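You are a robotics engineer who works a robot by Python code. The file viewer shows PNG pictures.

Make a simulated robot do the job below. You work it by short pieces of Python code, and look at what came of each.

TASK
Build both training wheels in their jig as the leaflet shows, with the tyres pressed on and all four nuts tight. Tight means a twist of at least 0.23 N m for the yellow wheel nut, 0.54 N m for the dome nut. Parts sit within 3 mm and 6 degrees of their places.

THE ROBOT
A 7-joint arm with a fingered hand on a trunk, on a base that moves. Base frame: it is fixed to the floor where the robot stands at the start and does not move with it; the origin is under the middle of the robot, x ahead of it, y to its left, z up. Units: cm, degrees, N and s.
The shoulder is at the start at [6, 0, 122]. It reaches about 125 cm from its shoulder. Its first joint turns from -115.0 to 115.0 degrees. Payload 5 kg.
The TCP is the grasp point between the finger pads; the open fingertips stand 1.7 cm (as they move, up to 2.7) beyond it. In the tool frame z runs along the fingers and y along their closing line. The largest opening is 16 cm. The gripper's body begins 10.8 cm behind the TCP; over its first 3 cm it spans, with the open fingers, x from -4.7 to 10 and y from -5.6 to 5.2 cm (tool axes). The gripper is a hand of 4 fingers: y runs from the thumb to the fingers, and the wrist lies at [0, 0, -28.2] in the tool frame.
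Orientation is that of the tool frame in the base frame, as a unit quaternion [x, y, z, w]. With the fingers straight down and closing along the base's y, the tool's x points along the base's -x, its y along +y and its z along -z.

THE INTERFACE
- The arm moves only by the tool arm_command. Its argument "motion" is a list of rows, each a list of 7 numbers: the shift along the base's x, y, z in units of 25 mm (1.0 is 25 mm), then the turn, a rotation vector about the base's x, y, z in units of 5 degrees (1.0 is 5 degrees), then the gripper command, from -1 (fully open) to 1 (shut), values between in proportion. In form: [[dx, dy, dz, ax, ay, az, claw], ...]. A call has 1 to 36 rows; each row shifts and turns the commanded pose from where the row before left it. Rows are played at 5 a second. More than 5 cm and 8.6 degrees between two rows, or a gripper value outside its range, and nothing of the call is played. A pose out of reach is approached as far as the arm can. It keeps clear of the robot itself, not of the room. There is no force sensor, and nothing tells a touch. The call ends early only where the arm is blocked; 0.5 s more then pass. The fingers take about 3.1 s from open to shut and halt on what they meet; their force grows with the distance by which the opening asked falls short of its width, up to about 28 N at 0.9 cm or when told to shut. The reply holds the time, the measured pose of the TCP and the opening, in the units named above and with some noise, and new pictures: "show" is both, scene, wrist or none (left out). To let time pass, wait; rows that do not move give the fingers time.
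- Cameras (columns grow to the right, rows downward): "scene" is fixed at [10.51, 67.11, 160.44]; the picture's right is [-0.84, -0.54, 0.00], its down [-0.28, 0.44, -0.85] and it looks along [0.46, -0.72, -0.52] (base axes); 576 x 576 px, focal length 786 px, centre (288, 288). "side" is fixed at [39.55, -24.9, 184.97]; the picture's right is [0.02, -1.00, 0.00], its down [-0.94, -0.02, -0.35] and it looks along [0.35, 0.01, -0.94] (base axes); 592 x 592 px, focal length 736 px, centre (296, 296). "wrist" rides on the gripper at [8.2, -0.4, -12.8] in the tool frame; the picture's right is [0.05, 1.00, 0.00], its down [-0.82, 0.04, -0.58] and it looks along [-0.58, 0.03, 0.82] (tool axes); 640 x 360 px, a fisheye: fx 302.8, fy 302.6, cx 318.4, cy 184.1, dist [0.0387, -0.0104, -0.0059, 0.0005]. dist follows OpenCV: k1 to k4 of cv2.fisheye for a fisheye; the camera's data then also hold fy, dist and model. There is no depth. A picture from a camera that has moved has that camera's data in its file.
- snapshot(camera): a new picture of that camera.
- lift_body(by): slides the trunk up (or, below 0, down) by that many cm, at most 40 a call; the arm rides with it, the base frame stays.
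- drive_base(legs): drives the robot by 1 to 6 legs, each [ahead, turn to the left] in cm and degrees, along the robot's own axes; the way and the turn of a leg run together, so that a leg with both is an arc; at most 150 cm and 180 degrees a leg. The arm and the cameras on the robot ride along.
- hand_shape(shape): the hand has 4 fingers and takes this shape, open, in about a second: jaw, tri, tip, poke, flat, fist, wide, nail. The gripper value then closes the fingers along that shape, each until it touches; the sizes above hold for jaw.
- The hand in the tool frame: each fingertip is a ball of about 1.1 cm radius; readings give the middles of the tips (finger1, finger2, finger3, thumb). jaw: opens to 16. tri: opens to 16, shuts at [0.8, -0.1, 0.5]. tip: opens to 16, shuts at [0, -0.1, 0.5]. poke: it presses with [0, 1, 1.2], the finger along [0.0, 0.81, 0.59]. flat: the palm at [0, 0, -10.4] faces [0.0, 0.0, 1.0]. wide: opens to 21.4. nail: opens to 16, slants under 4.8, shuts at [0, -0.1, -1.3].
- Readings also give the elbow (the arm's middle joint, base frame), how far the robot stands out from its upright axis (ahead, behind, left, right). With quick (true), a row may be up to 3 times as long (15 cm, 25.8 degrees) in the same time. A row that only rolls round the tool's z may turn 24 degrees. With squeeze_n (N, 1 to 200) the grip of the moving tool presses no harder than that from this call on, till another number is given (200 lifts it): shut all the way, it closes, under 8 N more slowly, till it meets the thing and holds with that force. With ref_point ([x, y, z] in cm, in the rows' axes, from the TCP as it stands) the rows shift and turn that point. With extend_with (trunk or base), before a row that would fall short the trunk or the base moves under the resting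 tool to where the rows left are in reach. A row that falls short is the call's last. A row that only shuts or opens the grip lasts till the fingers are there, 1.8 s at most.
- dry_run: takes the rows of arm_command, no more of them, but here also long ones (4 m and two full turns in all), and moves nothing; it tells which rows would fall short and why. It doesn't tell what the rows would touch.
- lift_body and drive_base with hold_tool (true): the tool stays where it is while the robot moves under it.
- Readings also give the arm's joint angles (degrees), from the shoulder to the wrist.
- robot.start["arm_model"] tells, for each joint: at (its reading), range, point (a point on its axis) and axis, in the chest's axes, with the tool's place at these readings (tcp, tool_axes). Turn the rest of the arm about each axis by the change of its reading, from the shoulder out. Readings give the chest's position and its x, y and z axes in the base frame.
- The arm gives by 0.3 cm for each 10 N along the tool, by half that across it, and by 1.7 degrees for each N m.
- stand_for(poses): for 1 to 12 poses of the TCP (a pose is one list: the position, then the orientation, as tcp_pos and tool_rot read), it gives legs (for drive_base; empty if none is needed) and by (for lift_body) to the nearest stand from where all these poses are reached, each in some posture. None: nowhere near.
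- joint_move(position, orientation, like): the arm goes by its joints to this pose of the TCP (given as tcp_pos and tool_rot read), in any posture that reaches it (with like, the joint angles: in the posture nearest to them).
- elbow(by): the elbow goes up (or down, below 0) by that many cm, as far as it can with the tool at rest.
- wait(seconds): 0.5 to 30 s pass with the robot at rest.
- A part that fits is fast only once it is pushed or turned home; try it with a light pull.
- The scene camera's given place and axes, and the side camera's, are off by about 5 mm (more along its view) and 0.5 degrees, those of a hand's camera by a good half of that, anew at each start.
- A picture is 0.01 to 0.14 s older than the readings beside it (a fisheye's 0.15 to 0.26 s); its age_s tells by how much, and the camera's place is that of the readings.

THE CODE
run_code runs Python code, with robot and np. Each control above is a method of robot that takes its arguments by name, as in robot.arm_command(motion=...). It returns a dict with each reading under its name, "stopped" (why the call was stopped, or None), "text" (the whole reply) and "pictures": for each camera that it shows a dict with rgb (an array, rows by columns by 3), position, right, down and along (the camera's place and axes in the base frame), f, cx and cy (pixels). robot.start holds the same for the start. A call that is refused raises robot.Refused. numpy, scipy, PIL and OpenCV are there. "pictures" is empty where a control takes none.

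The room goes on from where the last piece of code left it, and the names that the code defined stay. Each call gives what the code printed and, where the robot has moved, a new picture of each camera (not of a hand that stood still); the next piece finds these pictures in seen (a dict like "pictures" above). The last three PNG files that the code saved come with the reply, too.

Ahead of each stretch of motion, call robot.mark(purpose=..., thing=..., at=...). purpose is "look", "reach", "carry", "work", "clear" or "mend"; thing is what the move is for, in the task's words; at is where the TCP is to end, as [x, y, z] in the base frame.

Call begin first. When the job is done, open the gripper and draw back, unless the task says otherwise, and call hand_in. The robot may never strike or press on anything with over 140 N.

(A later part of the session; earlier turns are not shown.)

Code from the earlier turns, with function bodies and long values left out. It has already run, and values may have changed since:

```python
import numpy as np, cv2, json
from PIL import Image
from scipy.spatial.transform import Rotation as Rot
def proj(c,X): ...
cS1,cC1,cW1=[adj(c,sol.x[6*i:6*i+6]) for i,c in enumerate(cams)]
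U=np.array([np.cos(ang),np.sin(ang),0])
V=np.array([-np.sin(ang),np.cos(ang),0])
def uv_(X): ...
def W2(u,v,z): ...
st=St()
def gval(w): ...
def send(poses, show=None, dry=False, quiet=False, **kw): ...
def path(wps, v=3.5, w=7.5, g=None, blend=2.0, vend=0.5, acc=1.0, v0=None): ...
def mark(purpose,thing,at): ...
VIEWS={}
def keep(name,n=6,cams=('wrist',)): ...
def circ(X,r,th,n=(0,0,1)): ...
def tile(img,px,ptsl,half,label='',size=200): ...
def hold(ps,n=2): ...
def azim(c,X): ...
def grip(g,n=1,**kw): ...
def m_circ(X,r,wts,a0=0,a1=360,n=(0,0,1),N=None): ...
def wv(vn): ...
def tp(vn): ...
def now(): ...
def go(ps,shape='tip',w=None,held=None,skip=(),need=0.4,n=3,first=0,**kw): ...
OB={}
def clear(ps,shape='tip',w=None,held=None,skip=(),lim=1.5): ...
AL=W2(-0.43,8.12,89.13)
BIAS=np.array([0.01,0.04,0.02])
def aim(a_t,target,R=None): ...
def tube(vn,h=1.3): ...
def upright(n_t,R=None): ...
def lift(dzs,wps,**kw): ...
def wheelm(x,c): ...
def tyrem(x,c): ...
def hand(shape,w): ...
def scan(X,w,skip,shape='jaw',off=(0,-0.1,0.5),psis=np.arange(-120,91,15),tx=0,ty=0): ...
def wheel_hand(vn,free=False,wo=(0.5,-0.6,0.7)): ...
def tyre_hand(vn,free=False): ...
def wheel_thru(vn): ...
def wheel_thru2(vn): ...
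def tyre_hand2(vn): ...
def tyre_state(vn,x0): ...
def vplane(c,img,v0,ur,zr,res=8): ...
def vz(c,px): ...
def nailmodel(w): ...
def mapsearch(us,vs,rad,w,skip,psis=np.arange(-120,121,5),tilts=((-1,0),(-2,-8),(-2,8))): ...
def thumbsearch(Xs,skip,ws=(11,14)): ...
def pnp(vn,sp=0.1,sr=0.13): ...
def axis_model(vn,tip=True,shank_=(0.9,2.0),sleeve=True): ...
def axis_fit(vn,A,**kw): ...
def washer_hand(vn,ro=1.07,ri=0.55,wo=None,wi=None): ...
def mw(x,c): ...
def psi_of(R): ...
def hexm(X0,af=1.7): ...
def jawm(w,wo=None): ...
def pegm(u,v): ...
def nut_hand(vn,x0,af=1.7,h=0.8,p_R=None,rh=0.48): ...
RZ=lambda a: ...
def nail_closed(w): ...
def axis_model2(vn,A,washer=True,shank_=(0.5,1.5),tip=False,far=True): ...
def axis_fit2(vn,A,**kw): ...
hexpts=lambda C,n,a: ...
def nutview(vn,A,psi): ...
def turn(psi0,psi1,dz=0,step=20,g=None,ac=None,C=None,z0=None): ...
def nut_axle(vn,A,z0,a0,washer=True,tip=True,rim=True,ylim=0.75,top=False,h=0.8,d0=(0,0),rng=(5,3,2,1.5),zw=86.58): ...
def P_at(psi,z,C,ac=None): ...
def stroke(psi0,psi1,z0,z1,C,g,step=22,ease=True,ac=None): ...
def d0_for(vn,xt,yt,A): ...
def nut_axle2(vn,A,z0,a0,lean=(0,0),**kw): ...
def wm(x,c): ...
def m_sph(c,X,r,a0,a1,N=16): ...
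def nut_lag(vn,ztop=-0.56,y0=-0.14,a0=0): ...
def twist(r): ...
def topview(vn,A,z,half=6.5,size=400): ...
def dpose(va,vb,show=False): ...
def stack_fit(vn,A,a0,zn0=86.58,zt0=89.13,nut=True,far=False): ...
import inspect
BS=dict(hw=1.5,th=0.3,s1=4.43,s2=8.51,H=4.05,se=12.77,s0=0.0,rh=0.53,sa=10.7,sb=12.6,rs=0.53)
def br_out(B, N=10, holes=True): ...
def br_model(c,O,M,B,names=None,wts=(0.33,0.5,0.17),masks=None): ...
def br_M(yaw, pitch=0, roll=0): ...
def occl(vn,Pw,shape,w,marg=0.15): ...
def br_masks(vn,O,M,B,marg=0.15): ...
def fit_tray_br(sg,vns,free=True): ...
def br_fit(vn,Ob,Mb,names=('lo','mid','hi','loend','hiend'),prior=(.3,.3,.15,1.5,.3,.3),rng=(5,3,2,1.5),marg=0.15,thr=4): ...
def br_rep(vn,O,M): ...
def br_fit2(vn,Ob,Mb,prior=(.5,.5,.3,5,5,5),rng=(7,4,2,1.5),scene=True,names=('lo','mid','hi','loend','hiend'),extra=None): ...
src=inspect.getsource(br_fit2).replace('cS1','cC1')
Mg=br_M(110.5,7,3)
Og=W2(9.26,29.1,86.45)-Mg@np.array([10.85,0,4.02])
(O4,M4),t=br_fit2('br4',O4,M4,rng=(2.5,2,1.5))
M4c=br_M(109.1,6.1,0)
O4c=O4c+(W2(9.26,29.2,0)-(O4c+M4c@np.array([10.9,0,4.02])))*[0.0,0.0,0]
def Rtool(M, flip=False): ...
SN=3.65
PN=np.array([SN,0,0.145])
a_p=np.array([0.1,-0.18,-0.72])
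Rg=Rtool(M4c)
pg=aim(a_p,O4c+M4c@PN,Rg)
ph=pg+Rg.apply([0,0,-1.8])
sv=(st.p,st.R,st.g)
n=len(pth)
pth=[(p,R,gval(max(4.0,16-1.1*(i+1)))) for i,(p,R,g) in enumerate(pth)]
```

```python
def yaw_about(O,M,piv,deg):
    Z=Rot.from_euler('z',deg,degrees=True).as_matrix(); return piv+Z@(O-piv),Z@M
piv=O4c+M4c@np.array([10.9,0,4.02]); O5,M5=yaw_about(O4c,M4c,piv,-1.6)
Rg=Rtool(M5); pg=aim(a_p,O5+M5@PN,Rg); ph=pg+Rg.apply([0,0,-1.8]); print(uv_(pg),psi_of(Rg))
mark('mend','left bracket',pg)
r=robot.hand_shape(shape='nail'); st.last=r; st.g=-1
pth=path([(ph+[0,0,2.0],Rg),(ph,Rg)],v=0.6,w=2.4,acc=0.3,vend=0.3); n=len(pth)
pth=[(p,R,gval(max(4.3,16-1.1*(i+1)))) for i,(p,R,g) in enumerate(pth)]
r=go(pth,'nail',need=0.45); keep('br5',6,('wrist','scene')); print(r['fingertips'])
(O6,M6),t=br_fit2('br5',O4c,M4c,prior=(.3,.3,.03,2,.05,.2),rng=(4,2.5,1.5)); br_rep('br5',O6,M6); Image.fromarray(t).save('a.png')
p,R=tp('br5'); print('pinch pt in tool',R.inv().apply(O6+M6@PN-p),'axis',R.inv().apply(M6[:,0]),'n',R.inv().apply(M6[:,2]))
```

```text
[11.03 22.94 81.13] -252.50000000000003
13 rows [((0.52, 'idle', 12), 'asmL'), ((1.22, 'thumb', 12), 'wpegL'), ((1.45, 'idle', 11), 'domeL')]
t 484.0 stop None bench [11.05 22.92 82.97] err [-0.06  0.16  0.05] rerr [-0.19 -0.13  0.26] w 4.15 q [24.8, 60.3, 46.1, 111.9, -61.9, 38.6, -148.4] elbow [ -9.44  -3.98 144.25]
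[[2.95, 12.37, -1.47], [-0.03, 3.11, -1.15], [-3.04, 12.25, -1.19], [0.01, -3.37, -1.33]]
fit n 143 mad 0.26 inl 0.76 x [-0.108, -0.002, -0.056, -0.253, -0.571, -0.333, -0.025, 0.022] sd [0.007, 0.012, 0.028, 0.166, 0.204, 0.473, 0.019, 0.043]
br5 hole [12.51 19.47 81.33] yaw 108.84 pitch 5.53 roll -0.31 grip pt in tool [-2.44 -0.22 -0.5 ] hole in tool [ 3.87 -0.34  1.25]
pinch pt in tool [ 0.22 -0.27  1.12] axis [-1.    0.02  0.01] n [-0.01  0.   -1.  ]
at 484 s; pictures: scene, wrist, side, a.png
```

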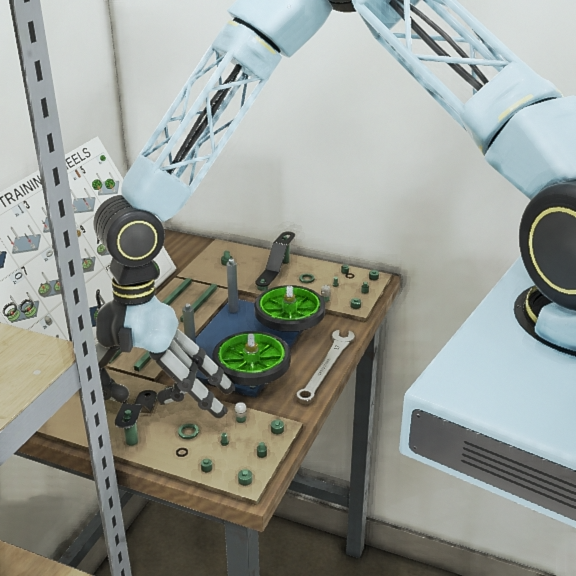

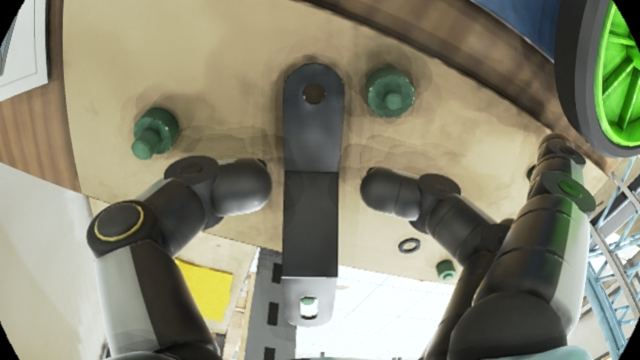

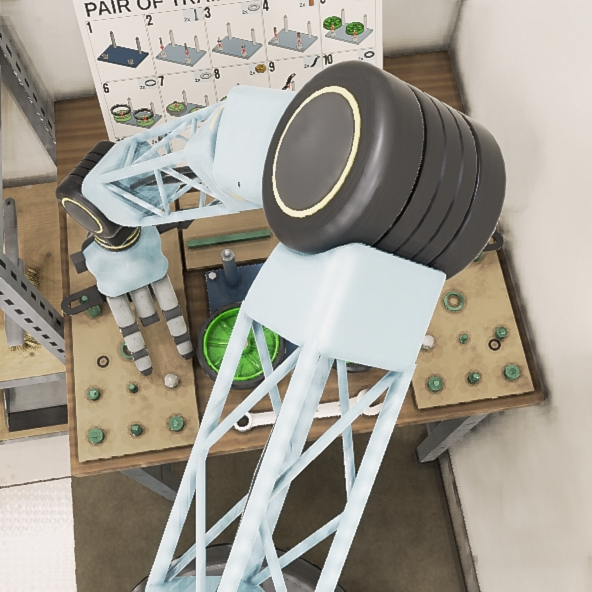

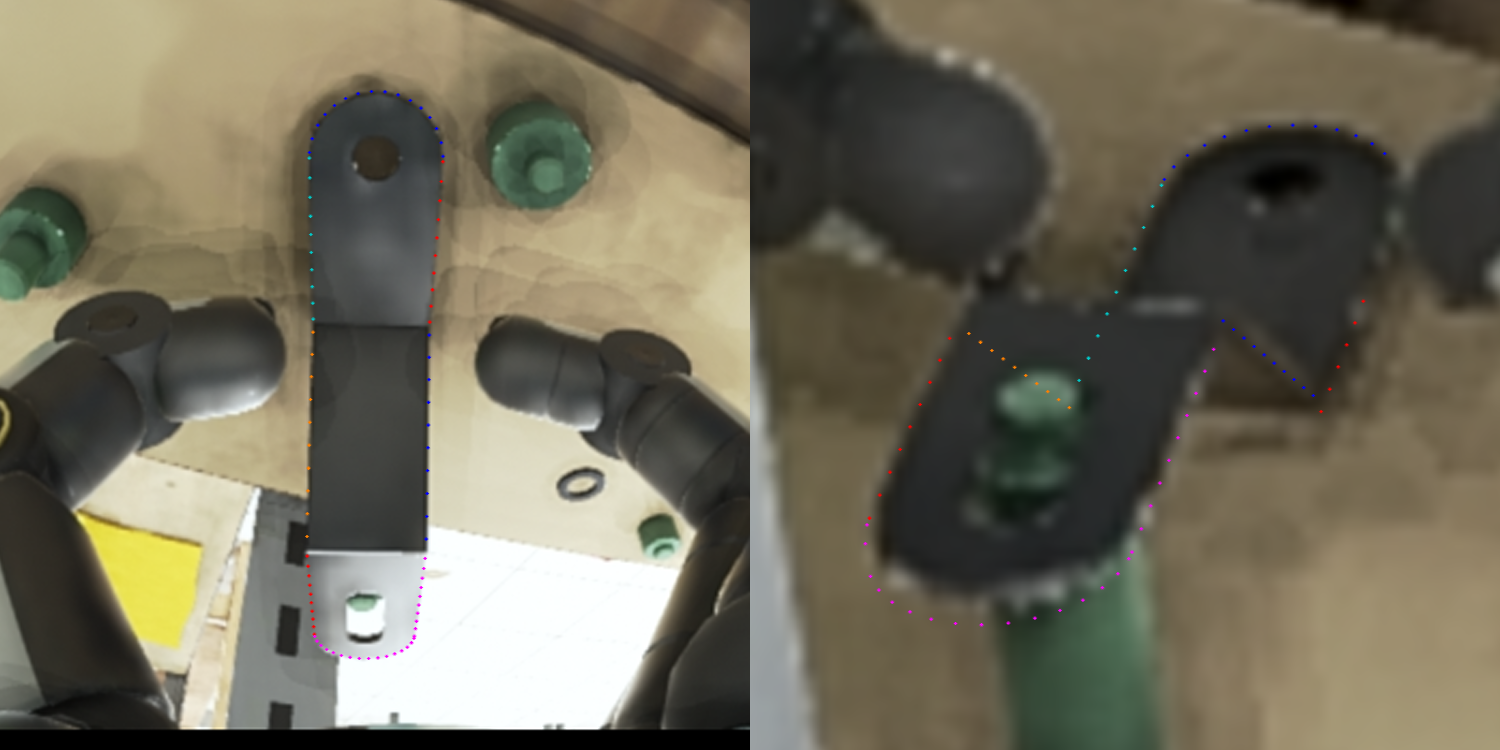

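```python
pg2=st.p+st.R.apply([0.05,0.0,1.83]); print(uv_(pg2))
r=send(hold(path([(pg2,st.R)],v=0.9,vend=0.3),1))
r=grip(1.0,3,squeeze_n=14); keep('br6',6,('wrist','scene')); print(r['fingertips'])
(O7,M7),t=br_fit2('br6',O5,M5,prior=(.3,.3,.1,2,1,1),rng=(4,2.5,1.5)); br_rep('br6',O7,M7); Image.fromarray(t).save('a.png')
p,R=tp('br6'); print('pinch pt in tool',R.inv().apply(O7+M7@PN-p),'axis',R.inv().apply(M7[:,0]),'n',R.inv().apply(M7[:,2]))
```

```text
[11.04 22.89 81.09]
t 484.9 stop None bench [11.06 22.86 81.17] err [ 0.02 -0.03  0.08] rerr [-0.09 -0.01  0.32] w 4.18 q [23.7, 61.6, 44.5, 111.3, -63.3, 37.4, -147.6] elbow [ -8.76  -3.43 143.31]
t 486.7 stop None bench [11.15 22.87 81.28] err [ 0.11 -0.    0.18] rerr [-0.19 -0.09  0.27] w 2.25 q [23.7, 61.5, 44.6, 111.3, -63.1, 37.5, -147.6] elbow [ -8.72  -3.55 143.12]
[[2.98, 11.75, -0.93], [-0.08, 1.95, -1.14], [-3.06, 11.42, -0.61], [-0.03, -2.58, -1.31]]
fit n 123 mad 0.23 inl 0.89 x [0.08, -0.069, -0.123, 1.258, 0.606, 0.431, 0.079, -0.091] sd [0.006, 0.011, 0.02, 0.166, 0.128, 0.441, 0.019, 0.027]
br6 hole [12.55 19.41 81.14] yaw 108.76 pitch 6.71 roll 0.28 grip pt in tool [-2.55 -0.18 -2.12] hole in tool [ 3.72 -0.27 -0.24]
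pinch pt in tool [ 0.07 -0.21 -0.44] axis [-1.    0.02 -0.01] n [ 0.01 -0.01 -1.  ]
at 487 s; pictures: scene, wrist, side, a.png
```

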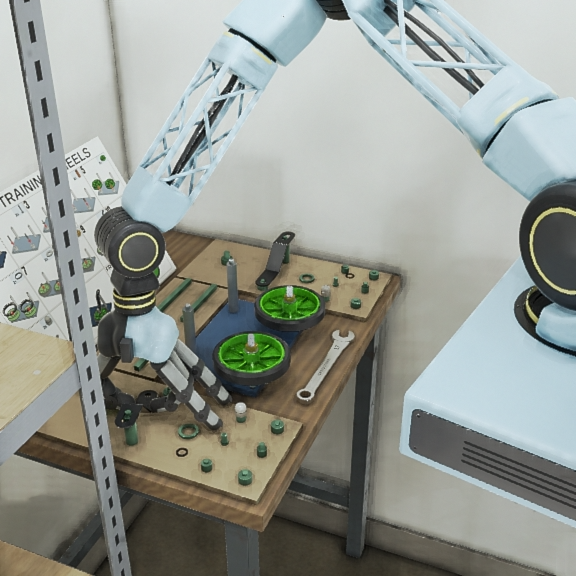

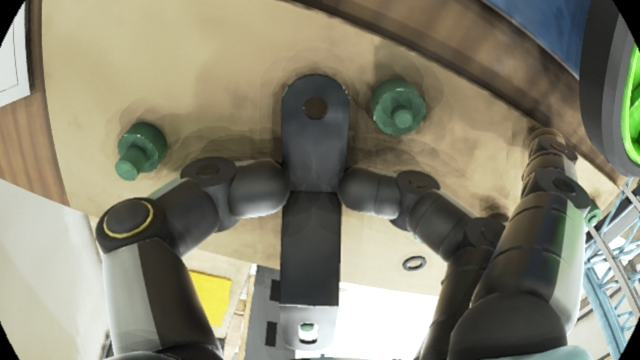

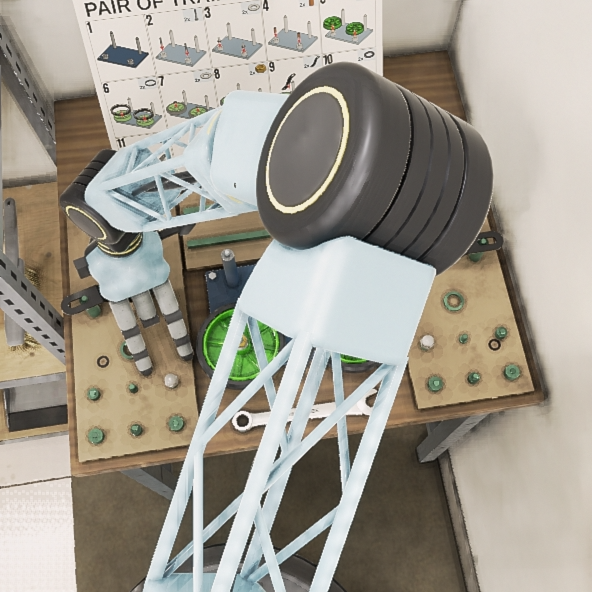

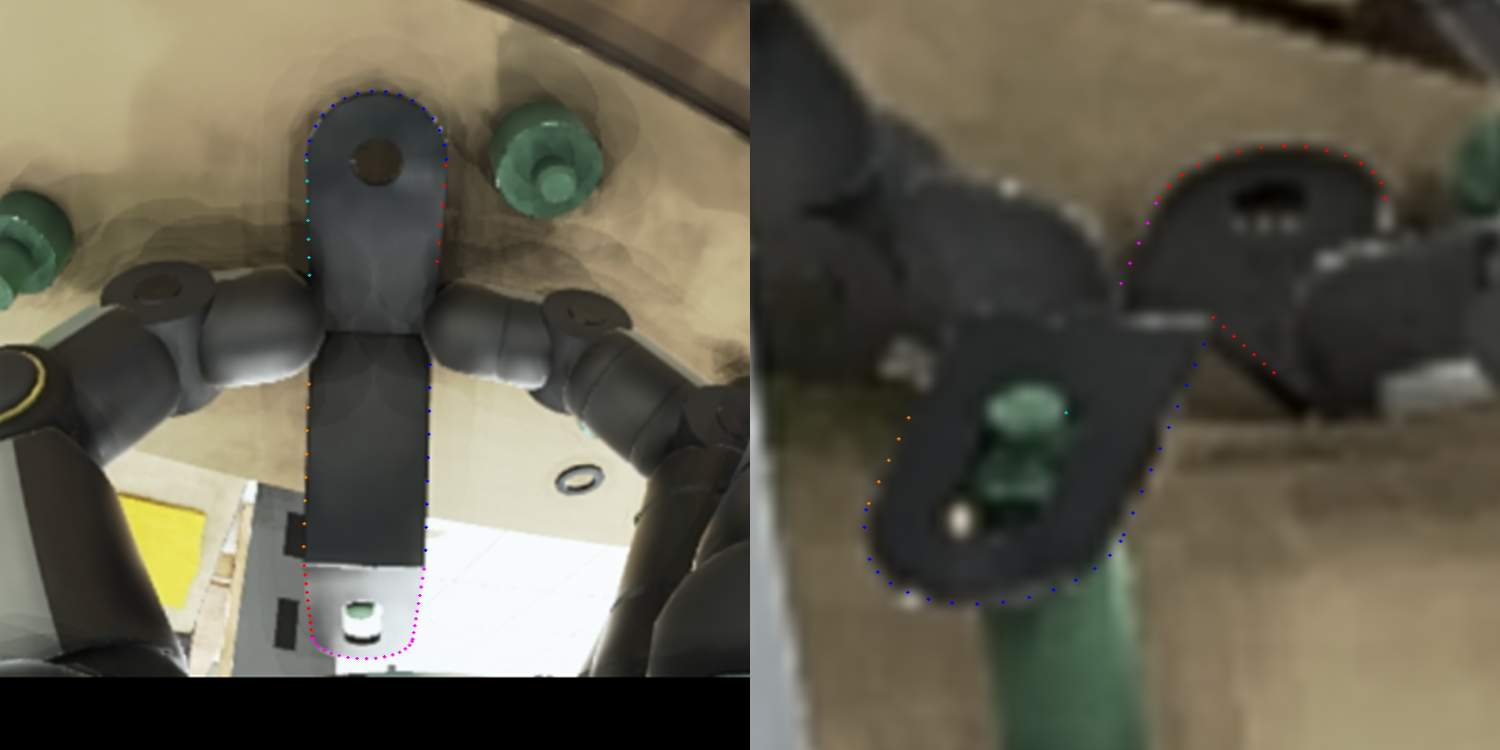

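```python
mark('carry','left bracket',W2(3.2,8.12,88))
s=[(st.p+[0,0,dz],st.R,st.g) for dz in (0.25,0.55)]
r=send(hold(s,2),show='wrist'); keep('br7',6,('wrist','scene')); print(r['fingertips'])
def carry_pose(va,vb,O,M):
    pa,Ra=tp(va); pb,Rb=tp(vb); dR=(Rb*Ra.inv()).as_matrix(); return pb+dR@(O-pa),dR@M
def br_tool(vn,O,M):
    p,R=tp(vn); Mt=R.inv().as_matrix()@M
    print('   pinch',R.inv().apply(O+M@PN-p),'hole',R.inv().apply(O-p),'slot',R.inv().apply(O+M@np.array([11.1,0,4.02])-p),'yaw %.2f pitch %.2f roll %.2f'%tuple(np.degrees([Mt[1,0],-Mt[2,0],-Mt[2,1]])))
(O8,M8),t=br_fit2('br7',*carry_pose('br6','br7',O7,M7),prior=(.3,.3,.1,2,3,2),rng=(6,4,2.5,1.5)); br_rep('br7',O8,M8); br_tool('br6',O7,M7); br_tool('br7',O8,M8); Image.fromarray(t).save('a.png')
```

```text
t 487.6 stop None bench [10.98 22.97 81.78] err [-0.07  0.07  0.13] rerr [-0.2  -0.1   0.21] w 2.16 q [24.0, 61.2, 44.9, 111.6, -62.8, 37.7, -147.8] elbow [ -9.1   -3.4  143.48]
[[2.94, 11.31, -0.63], [-0.08, 1.95, -1.14], [-3.01, 11.51, -0.48], [-0.03, -2.58, -1.31]]
fit n 111 mad 0.26 inl 0.76 x [-0.022, 0.037, -0.07, 0.19, -0.224, 0.204, 0.005, -0.165] sd [0.008, 0.014, 0.021, 0.184, 0.132, 0.49, 0.021, 0.03]
br7 hole [12.37 19.54 81.59] yaw 108.90 pitch 6.48 roll 0.47 grip pt in tool [-2.59 -0.17 -2.04] hole in tool [ 3.69 -0.28 -0.19]
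   pinch [ 0.07 -0.21 -0.44] hole [ 3.72 -0.27 -0.24] slot [-7.32 -0.11 -4.42] yaw 0.99 pitch 0.83 roll 0.38
   pinch [ 0.04 -0.21 -0.37] hole [ 3.69 -0.28 -0.19] slot [-7.36 -0.09 -4.33] yaw 1.18 pitch 0.61 roll 0.58
at 488 s; pictures: scene, wrist, side, a.png
```

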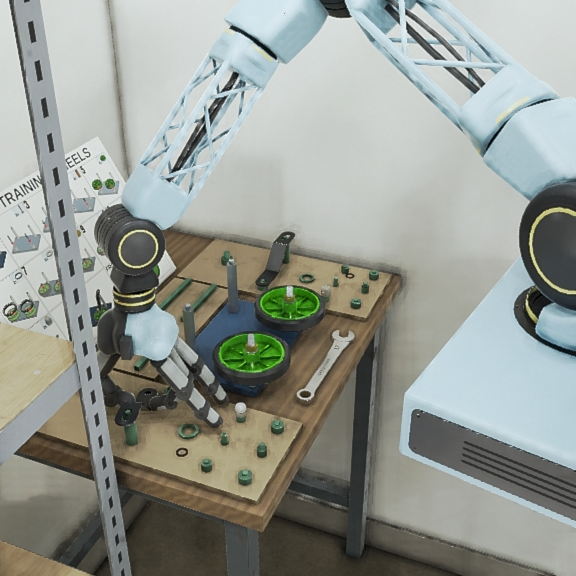

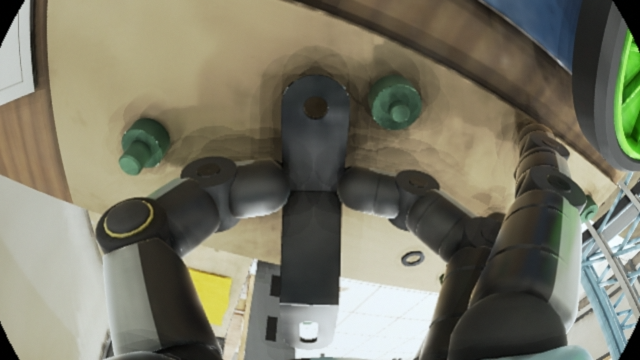

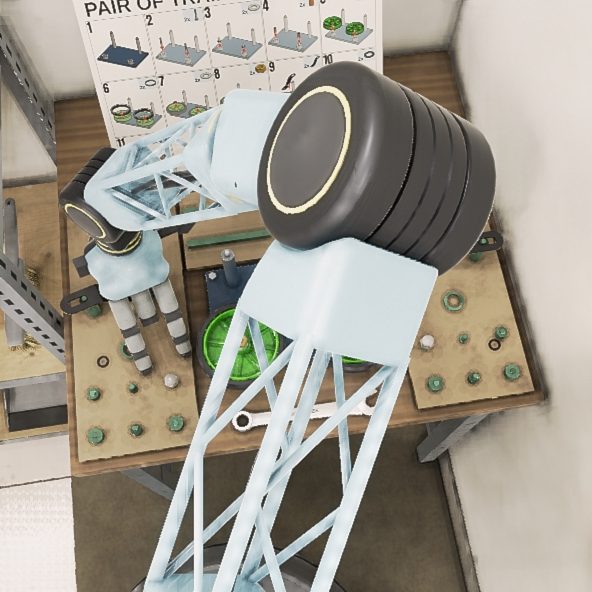

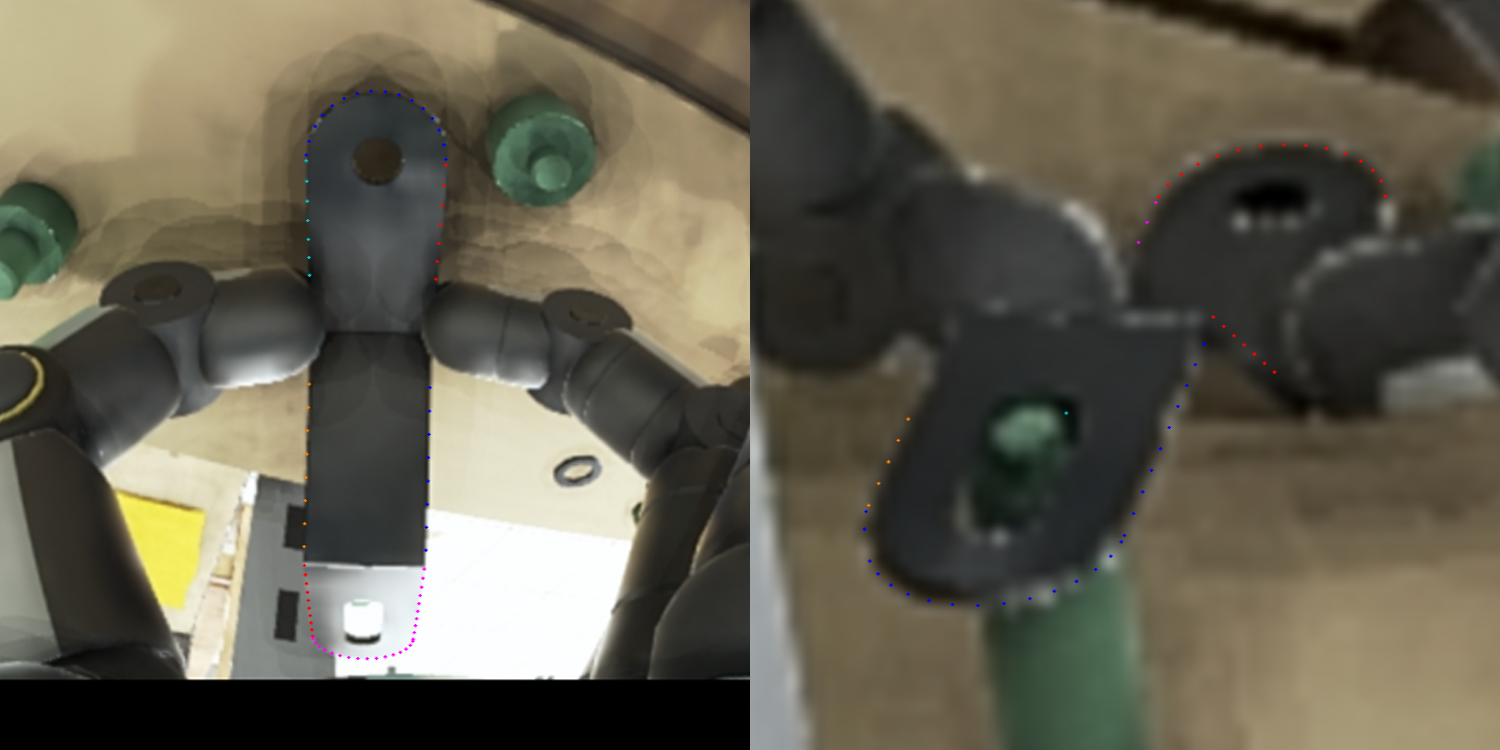

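```python
def br_inhand(vn,O,M):
    p,R=tp(vn); return R.inv().apply(O-p),R.inv().as_matrix()@M
def br_held(h,Mt):
    P_=np.vstack([a[1][::2] for a in br_out(BS,holes=False)]); return np.hstack([h+P_@Mt.T,np.full((len(P_),1),0.15)])
def br_target(h,Mt,Xh,M):
    R=Rot.from_matrix(M@Mt.T); return np.array(Xh)-R.apply(h)-BIAS,R
h,Mt=br_inhand('br7',O8,M8)
Mt=Mt@Rot.from_euler('x',-0.4,degrees=True).as_matrix()
pT,RT_=br_target(h,Mt,AL*[1,1,0]+[0,0,89.95],br_M(0)); print(uv_(pT),psi_of(RT_))
OB['axleL']=('c',np.array([-0.43,8.12,89.25]),0.5,0.0); OB['axleR']=('c',np.array([-0.46,-7.88,89.25]),0.5,0.0)
Rm=Rot.from_euler('z',25,degrees=True)*RT_
pth=lift([0.3,0.9,1.8,3.0],[(st.p+[0,0,5.5],st.R),(W2(5.5,19,91.0),Rm),(W2(3.3,13,91.0),RT_),(pT+[0,0,0.9],RT_),(pT,RT_)],v=1.8,w=6.5,acc=0.6,blend=1.5,vend=0.3)
print([c for c in clear(pth,'nail',2.1,br_held(h,Mt)) if c[0][2]>3][:8])
mark('carry','left bracket',pT)
r=go(pth,'nail',2.1,br_held(h,Mt),need=0.4,first=5); keep('br8',6,('wrist','scene')); print(r['fingertips'])
(O9,M9),t=br_fit2('br8',*carry_pose('br7','br8',O8,M8),prior=(.3,.3,.1,2,3,2),rng=(6,4,2.5,1.5)); br_rep('br8',O9,M9); br_tool('br8',O9,M9); Image.fromarray(t).save('a.png')
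```

```text
[ 3.25  8.28 89.7 ] -1.1819871731209588
[((1.02, 'held', 26), 'axleL')]
27 rows [((0.22, 'held', 0), 'brPostL'), ((0.65, 'idle', 1), 'asmL'), ((0.66, 'held', 1), 'brLoPegL'), ((0.91, 'held', 0), 'trayL'), ((1.02, 'held', 26), 'axleL')]
t 493.7 stop None bench [ 3.38  8.23 89.61] err [ 0.14 -0.03 -0.09] rerr [0.23 0.08 0.48] w 2.06 q [21.8, 38.9, 23.6, 123.6, -36.7, 25.1, -68.7] elbow [-17.94   2.54 158.4 ]
[[2.94, 11.31, -0.63], [-0.08, 1.95, -1.14], [-3.01, 11.51, -0.48], [0.0, -2.52, -1.4]]
fit n 108 mad 0.21 inl 0.86 x [0.006, 0.057, 0.067, -0.008, -1.432, 0.7, 0.184, -0.07] sd [0.011, 0.006, 0.023, 0.17, 0.159, 0.443, 0.035, 0.023]
br8 hole [-0.35  8.07 90.07] yaw 0.51 pitch -1.47 roll 1.34 grip pt in tool [-2.59 -0.11 -2.11] hole in tool [ 3.73 -0.2  -0.42]
   pinch [ 0.08 -0.13 -0.51] hole [ 3.73 -0.2  -0.42] slot [-7.42 -0.06 -4.27] yaw 1.21 pitch -0.83 roll 1.28
at 494 s; pictures: scene, wrist, side, a.png
```

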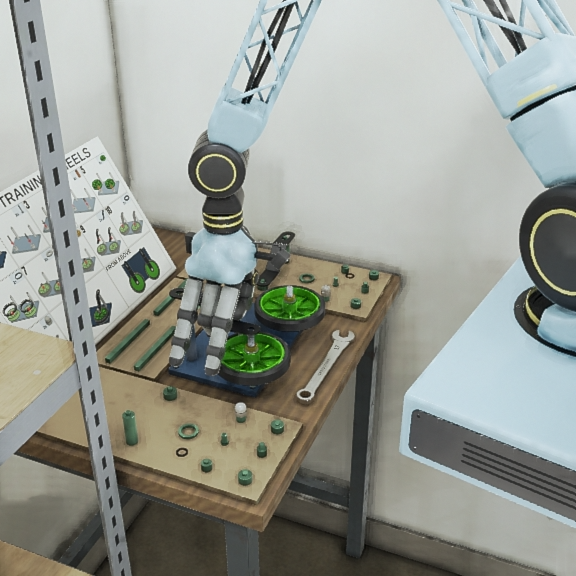

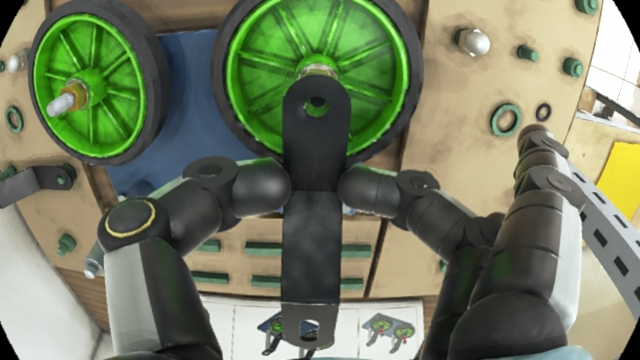

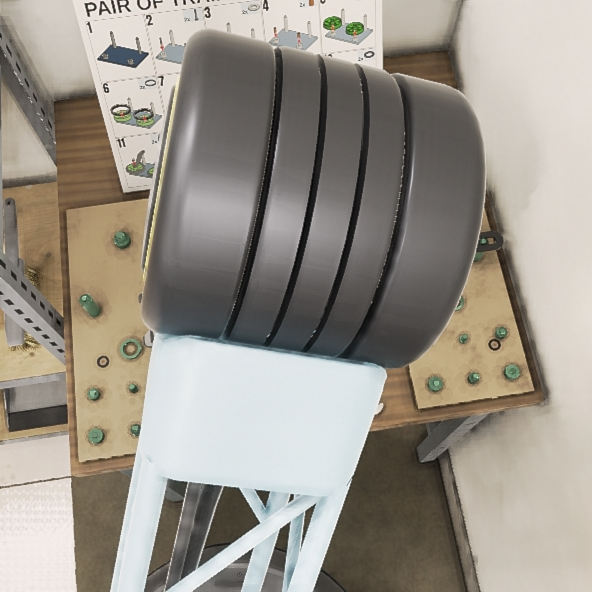

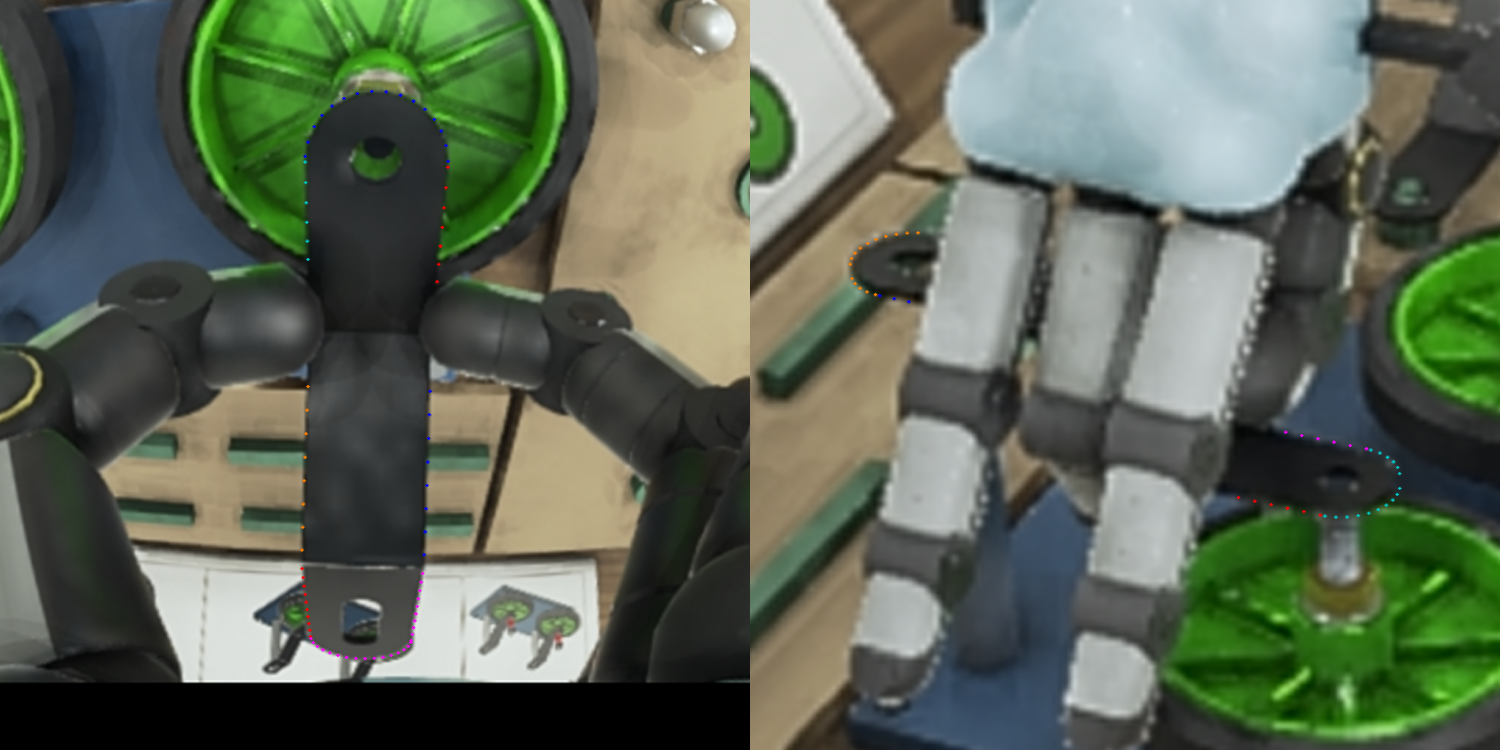

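```python
def hole_fit(vn,O,M,a0=0,a1=360):
    c,im=wv(vn); n=M[:,2]; az=azim(c,O)
    def m(x,c):
        C=O+x[0]*U+x[1]*V
        return [m_circ(C+n*0.145,x[2],(0,-1,0),az-70,az+70,n,N=14),m_circ(C-n*0.145,x[2],(0,-1,0),az+110,az+250,n,N=14)]
    return m
c,im=wv('br8'); q=proj(c,O9)
im2=(255*(im/255.)**0.5).astype(np.uint8)
A_=AL.copy(); A_[2]=89.2; th=np.linspace(0,6.28,30)
t1=tile(im2,q,[],22,'',size=700)
t2=tile(im2,q,[proj(c,circ(O9+M9[:,2]*0.145,0.55,th)),proj(c,circ(O9-M9[:,2]*0.145,0.55,th)),proj(c,circ(A_,0.39,th))],22,'',size=700)
Image.fromarray(np.hstack([t1,t2])).save('a.png')
```

```text
at 494 s; pictures: a.png
```

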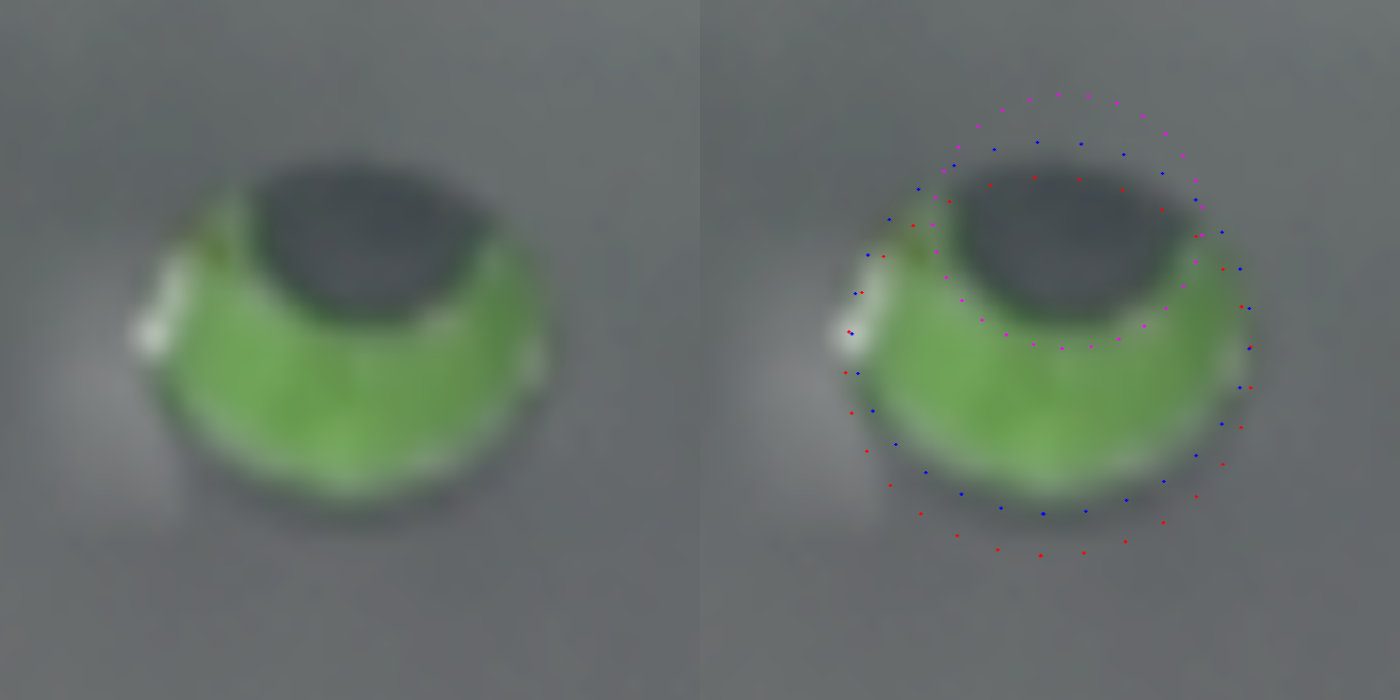

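```python
def nudge(h,d,yaw=0,pitch=0,roll=0):
    # move the point h (tool) by bench d, turning about it
    Q=Rot.from_rotvec(np.array([0,0,1.])*yaw-V*pitch+U*roll,degrees=True); R=Q*st.R
    return st.p+st.R.apply(h)+d[0]*U+d[1]*V+[0,0,d[2]]-R.apply(h),R
h,Mt=br_inhand('br8',O9,M9)
p1,R1=nudge(h,(-0.11,0.035,-0.42),yaw=-0.4,pitch=0.6,roll=-0.5)
r=send(hold([(0.5*(p1+st.p),R1,st.g),(p1,R1,st.g)],3),show='wrist'); keep('br9',8,('wrist','scene'))
O10,M10=carry_pose('br8','br9',O9,M9); br_rep('br9',O10,M10)
def hole_view(vn,O,M,A,z=89.2):
    c,im=wv(vn); q=proj(c,O); im2=(255*(im/255.)**0.5).astype(np.uint8); A_=A.copy(); A_[2]=z; th=np.linspace(0,6.28,30)
    return np.hstack([tile(im2,q,[],22,'',size=700),tile(im2,q,[proj(c,circ(O+M[:,2]*0.145,0.53,th)),proj(c,circ(O-M[:,2]*0.145,0.53,th)),proj(c,circ(A_,0.36,th))],22,'',size=700)])
Image.fromarray(hole_view('br9',O10,M10,AL)).save('a.png')
Image.fromarray(cv2.resize(VIEWS['br9']['scene']['rgb'][275:375,160:280],None,fx=8,fy=8,interpolation=cv2.INTER_CUBIC)).save('b.png')
```

```text
t 494.8 stop None bench [ 3.2   8.22 89.36] err [ 0.07 -0.06  0.04] rerr [ 0.05 -0.14  0.32] w 2.06 q [20.2, 38.7, 21.9, 124.3, -37.8, 23.4, -66.7] elbow [-17.66   3.44 158.68]
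br9 hole [-0.54  8.11 89.77] yaw -0.07 pitch -0.69 roll 0.63 grip pt in tool [-2.59 -0.11 -2.11] hole in tool [ 3.73 -0.2  -0.42]
at 495 s; pictures: scene, wrist, side, a.png, b.png
```

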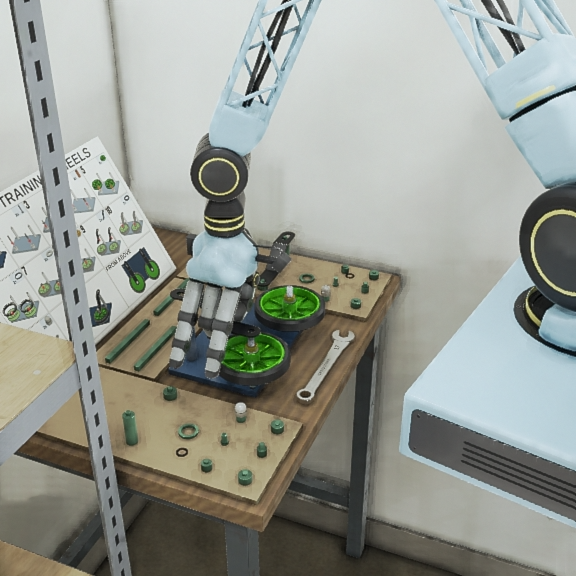

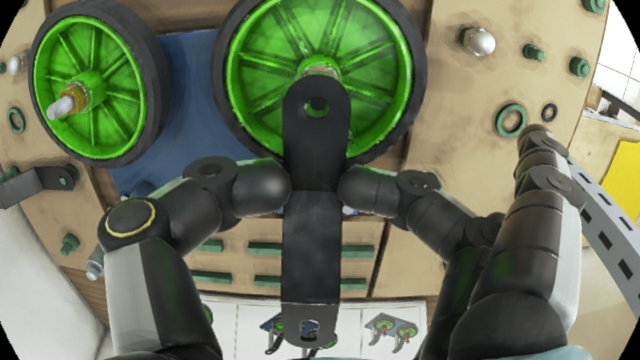

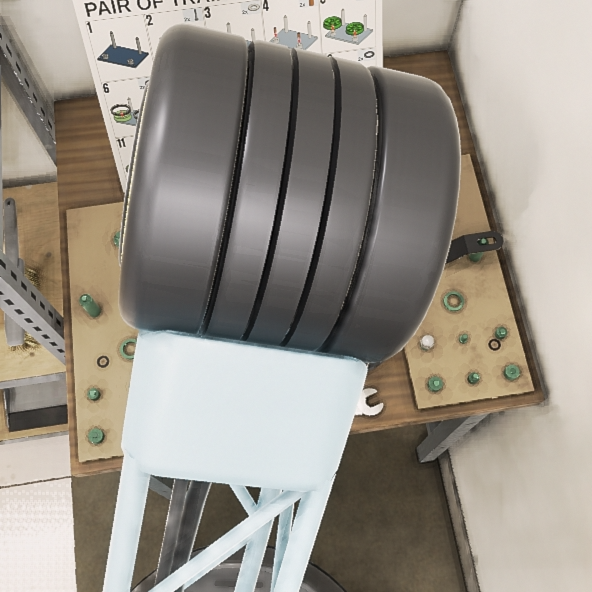

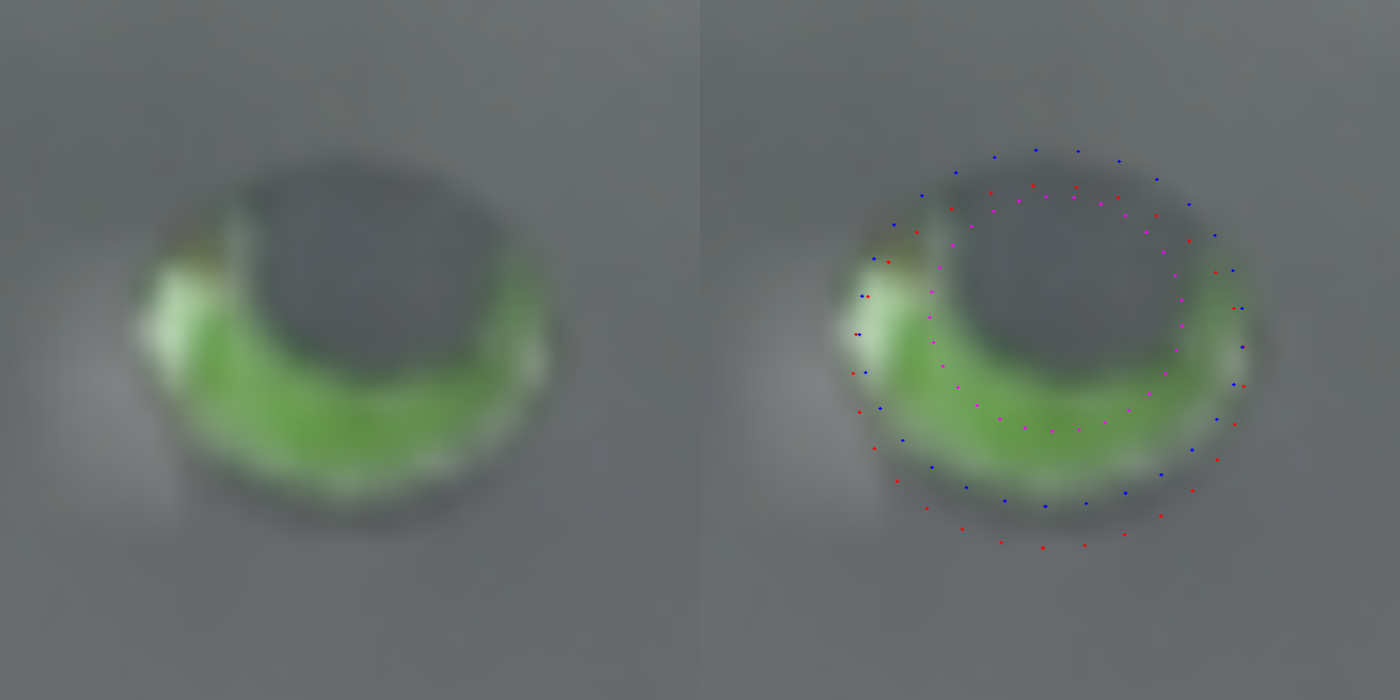

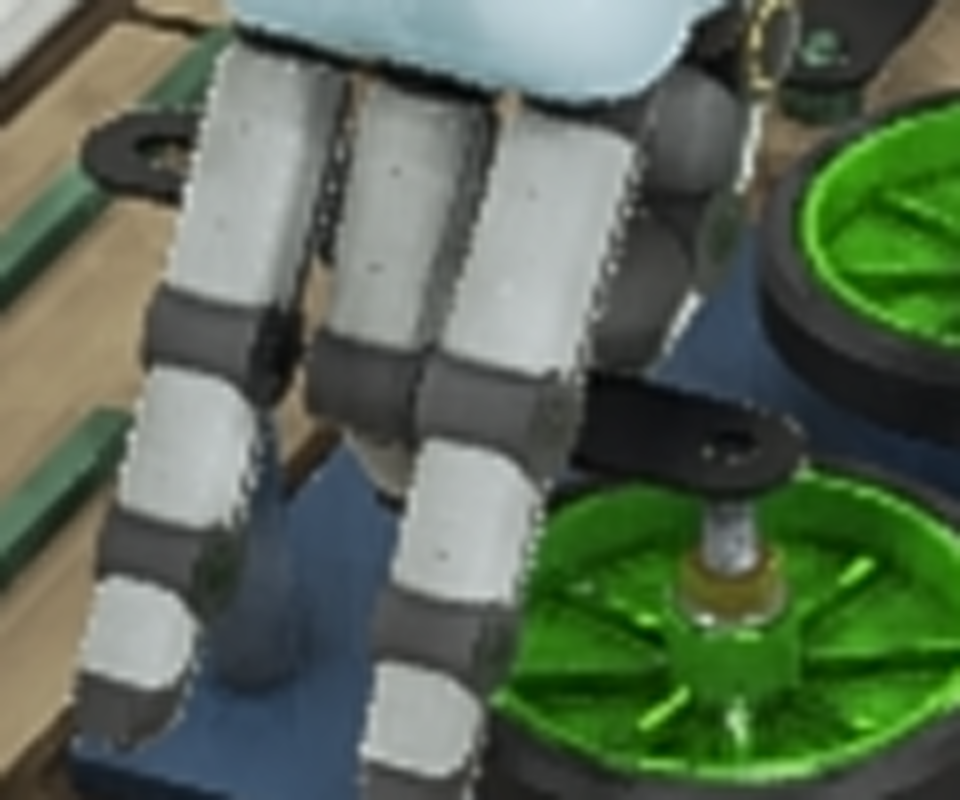

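```python
p1,R1=nudge(h,(-0.02,0.05,0))
s=[(p1+[0,0,-dz],R1,st.g) for dz in (0.1,0.3,0.55,0.8,1.0)]
r=send(hold(s,3),show='wrist'); keep('br10',8,('wrist','scene'))
(O11,M11),t=br_fit2('br10',*carry_pose('br8','br10',O9,M9),prior=(.3,.3,.1,2,3,2),rng=(4,2.5,1.5)); br_rep('br10',O11,M11); br_tool('br10',O11,M11); Image.fromarray(t).save('a.png')
Image.fromarray(hole_view('br10',O11,M11,AL)).save('b.png')
```

```text
t 496.5 stop None bench [ 3.23  8.27 88.34] err [ 0.12 -0.05  0.02] rerr [ 0.04 -0.09  0.4 ] w 2.06 q [19.2, 39.7, 20.7, 124.2, -38.6, 22.3, -65.9] elbow [-16.71   3.63 158.01]
fit n 115 mad 0.30 inl 0.77 x [0.008, -0.01, -0.007, -0.256, -0.484, -0.474, 0.107, 0.007] sd [0.012, 0.005, 0.028, 0.17, 0.214, 0.474, 0.054, 0.036]
br10 hole [-0.51  8.15 88.8 ] yaw -0.24 pitch -1.22 roll 0.15 grip pt in tool [-2.6  -0.12 -2.1 ] hole in tool [ 3.74 -0.2  -0.46]
   pinch [ 0.09 -0.14 -0.52] hole [ 3.74 -0.2  -0.46] slot [-7.45 -0.07 -4.23] yaw 0.96 pitch -1.31 roll 0.80
at 497 s; pictures: scene, wrist, side, a.png, b.png
```

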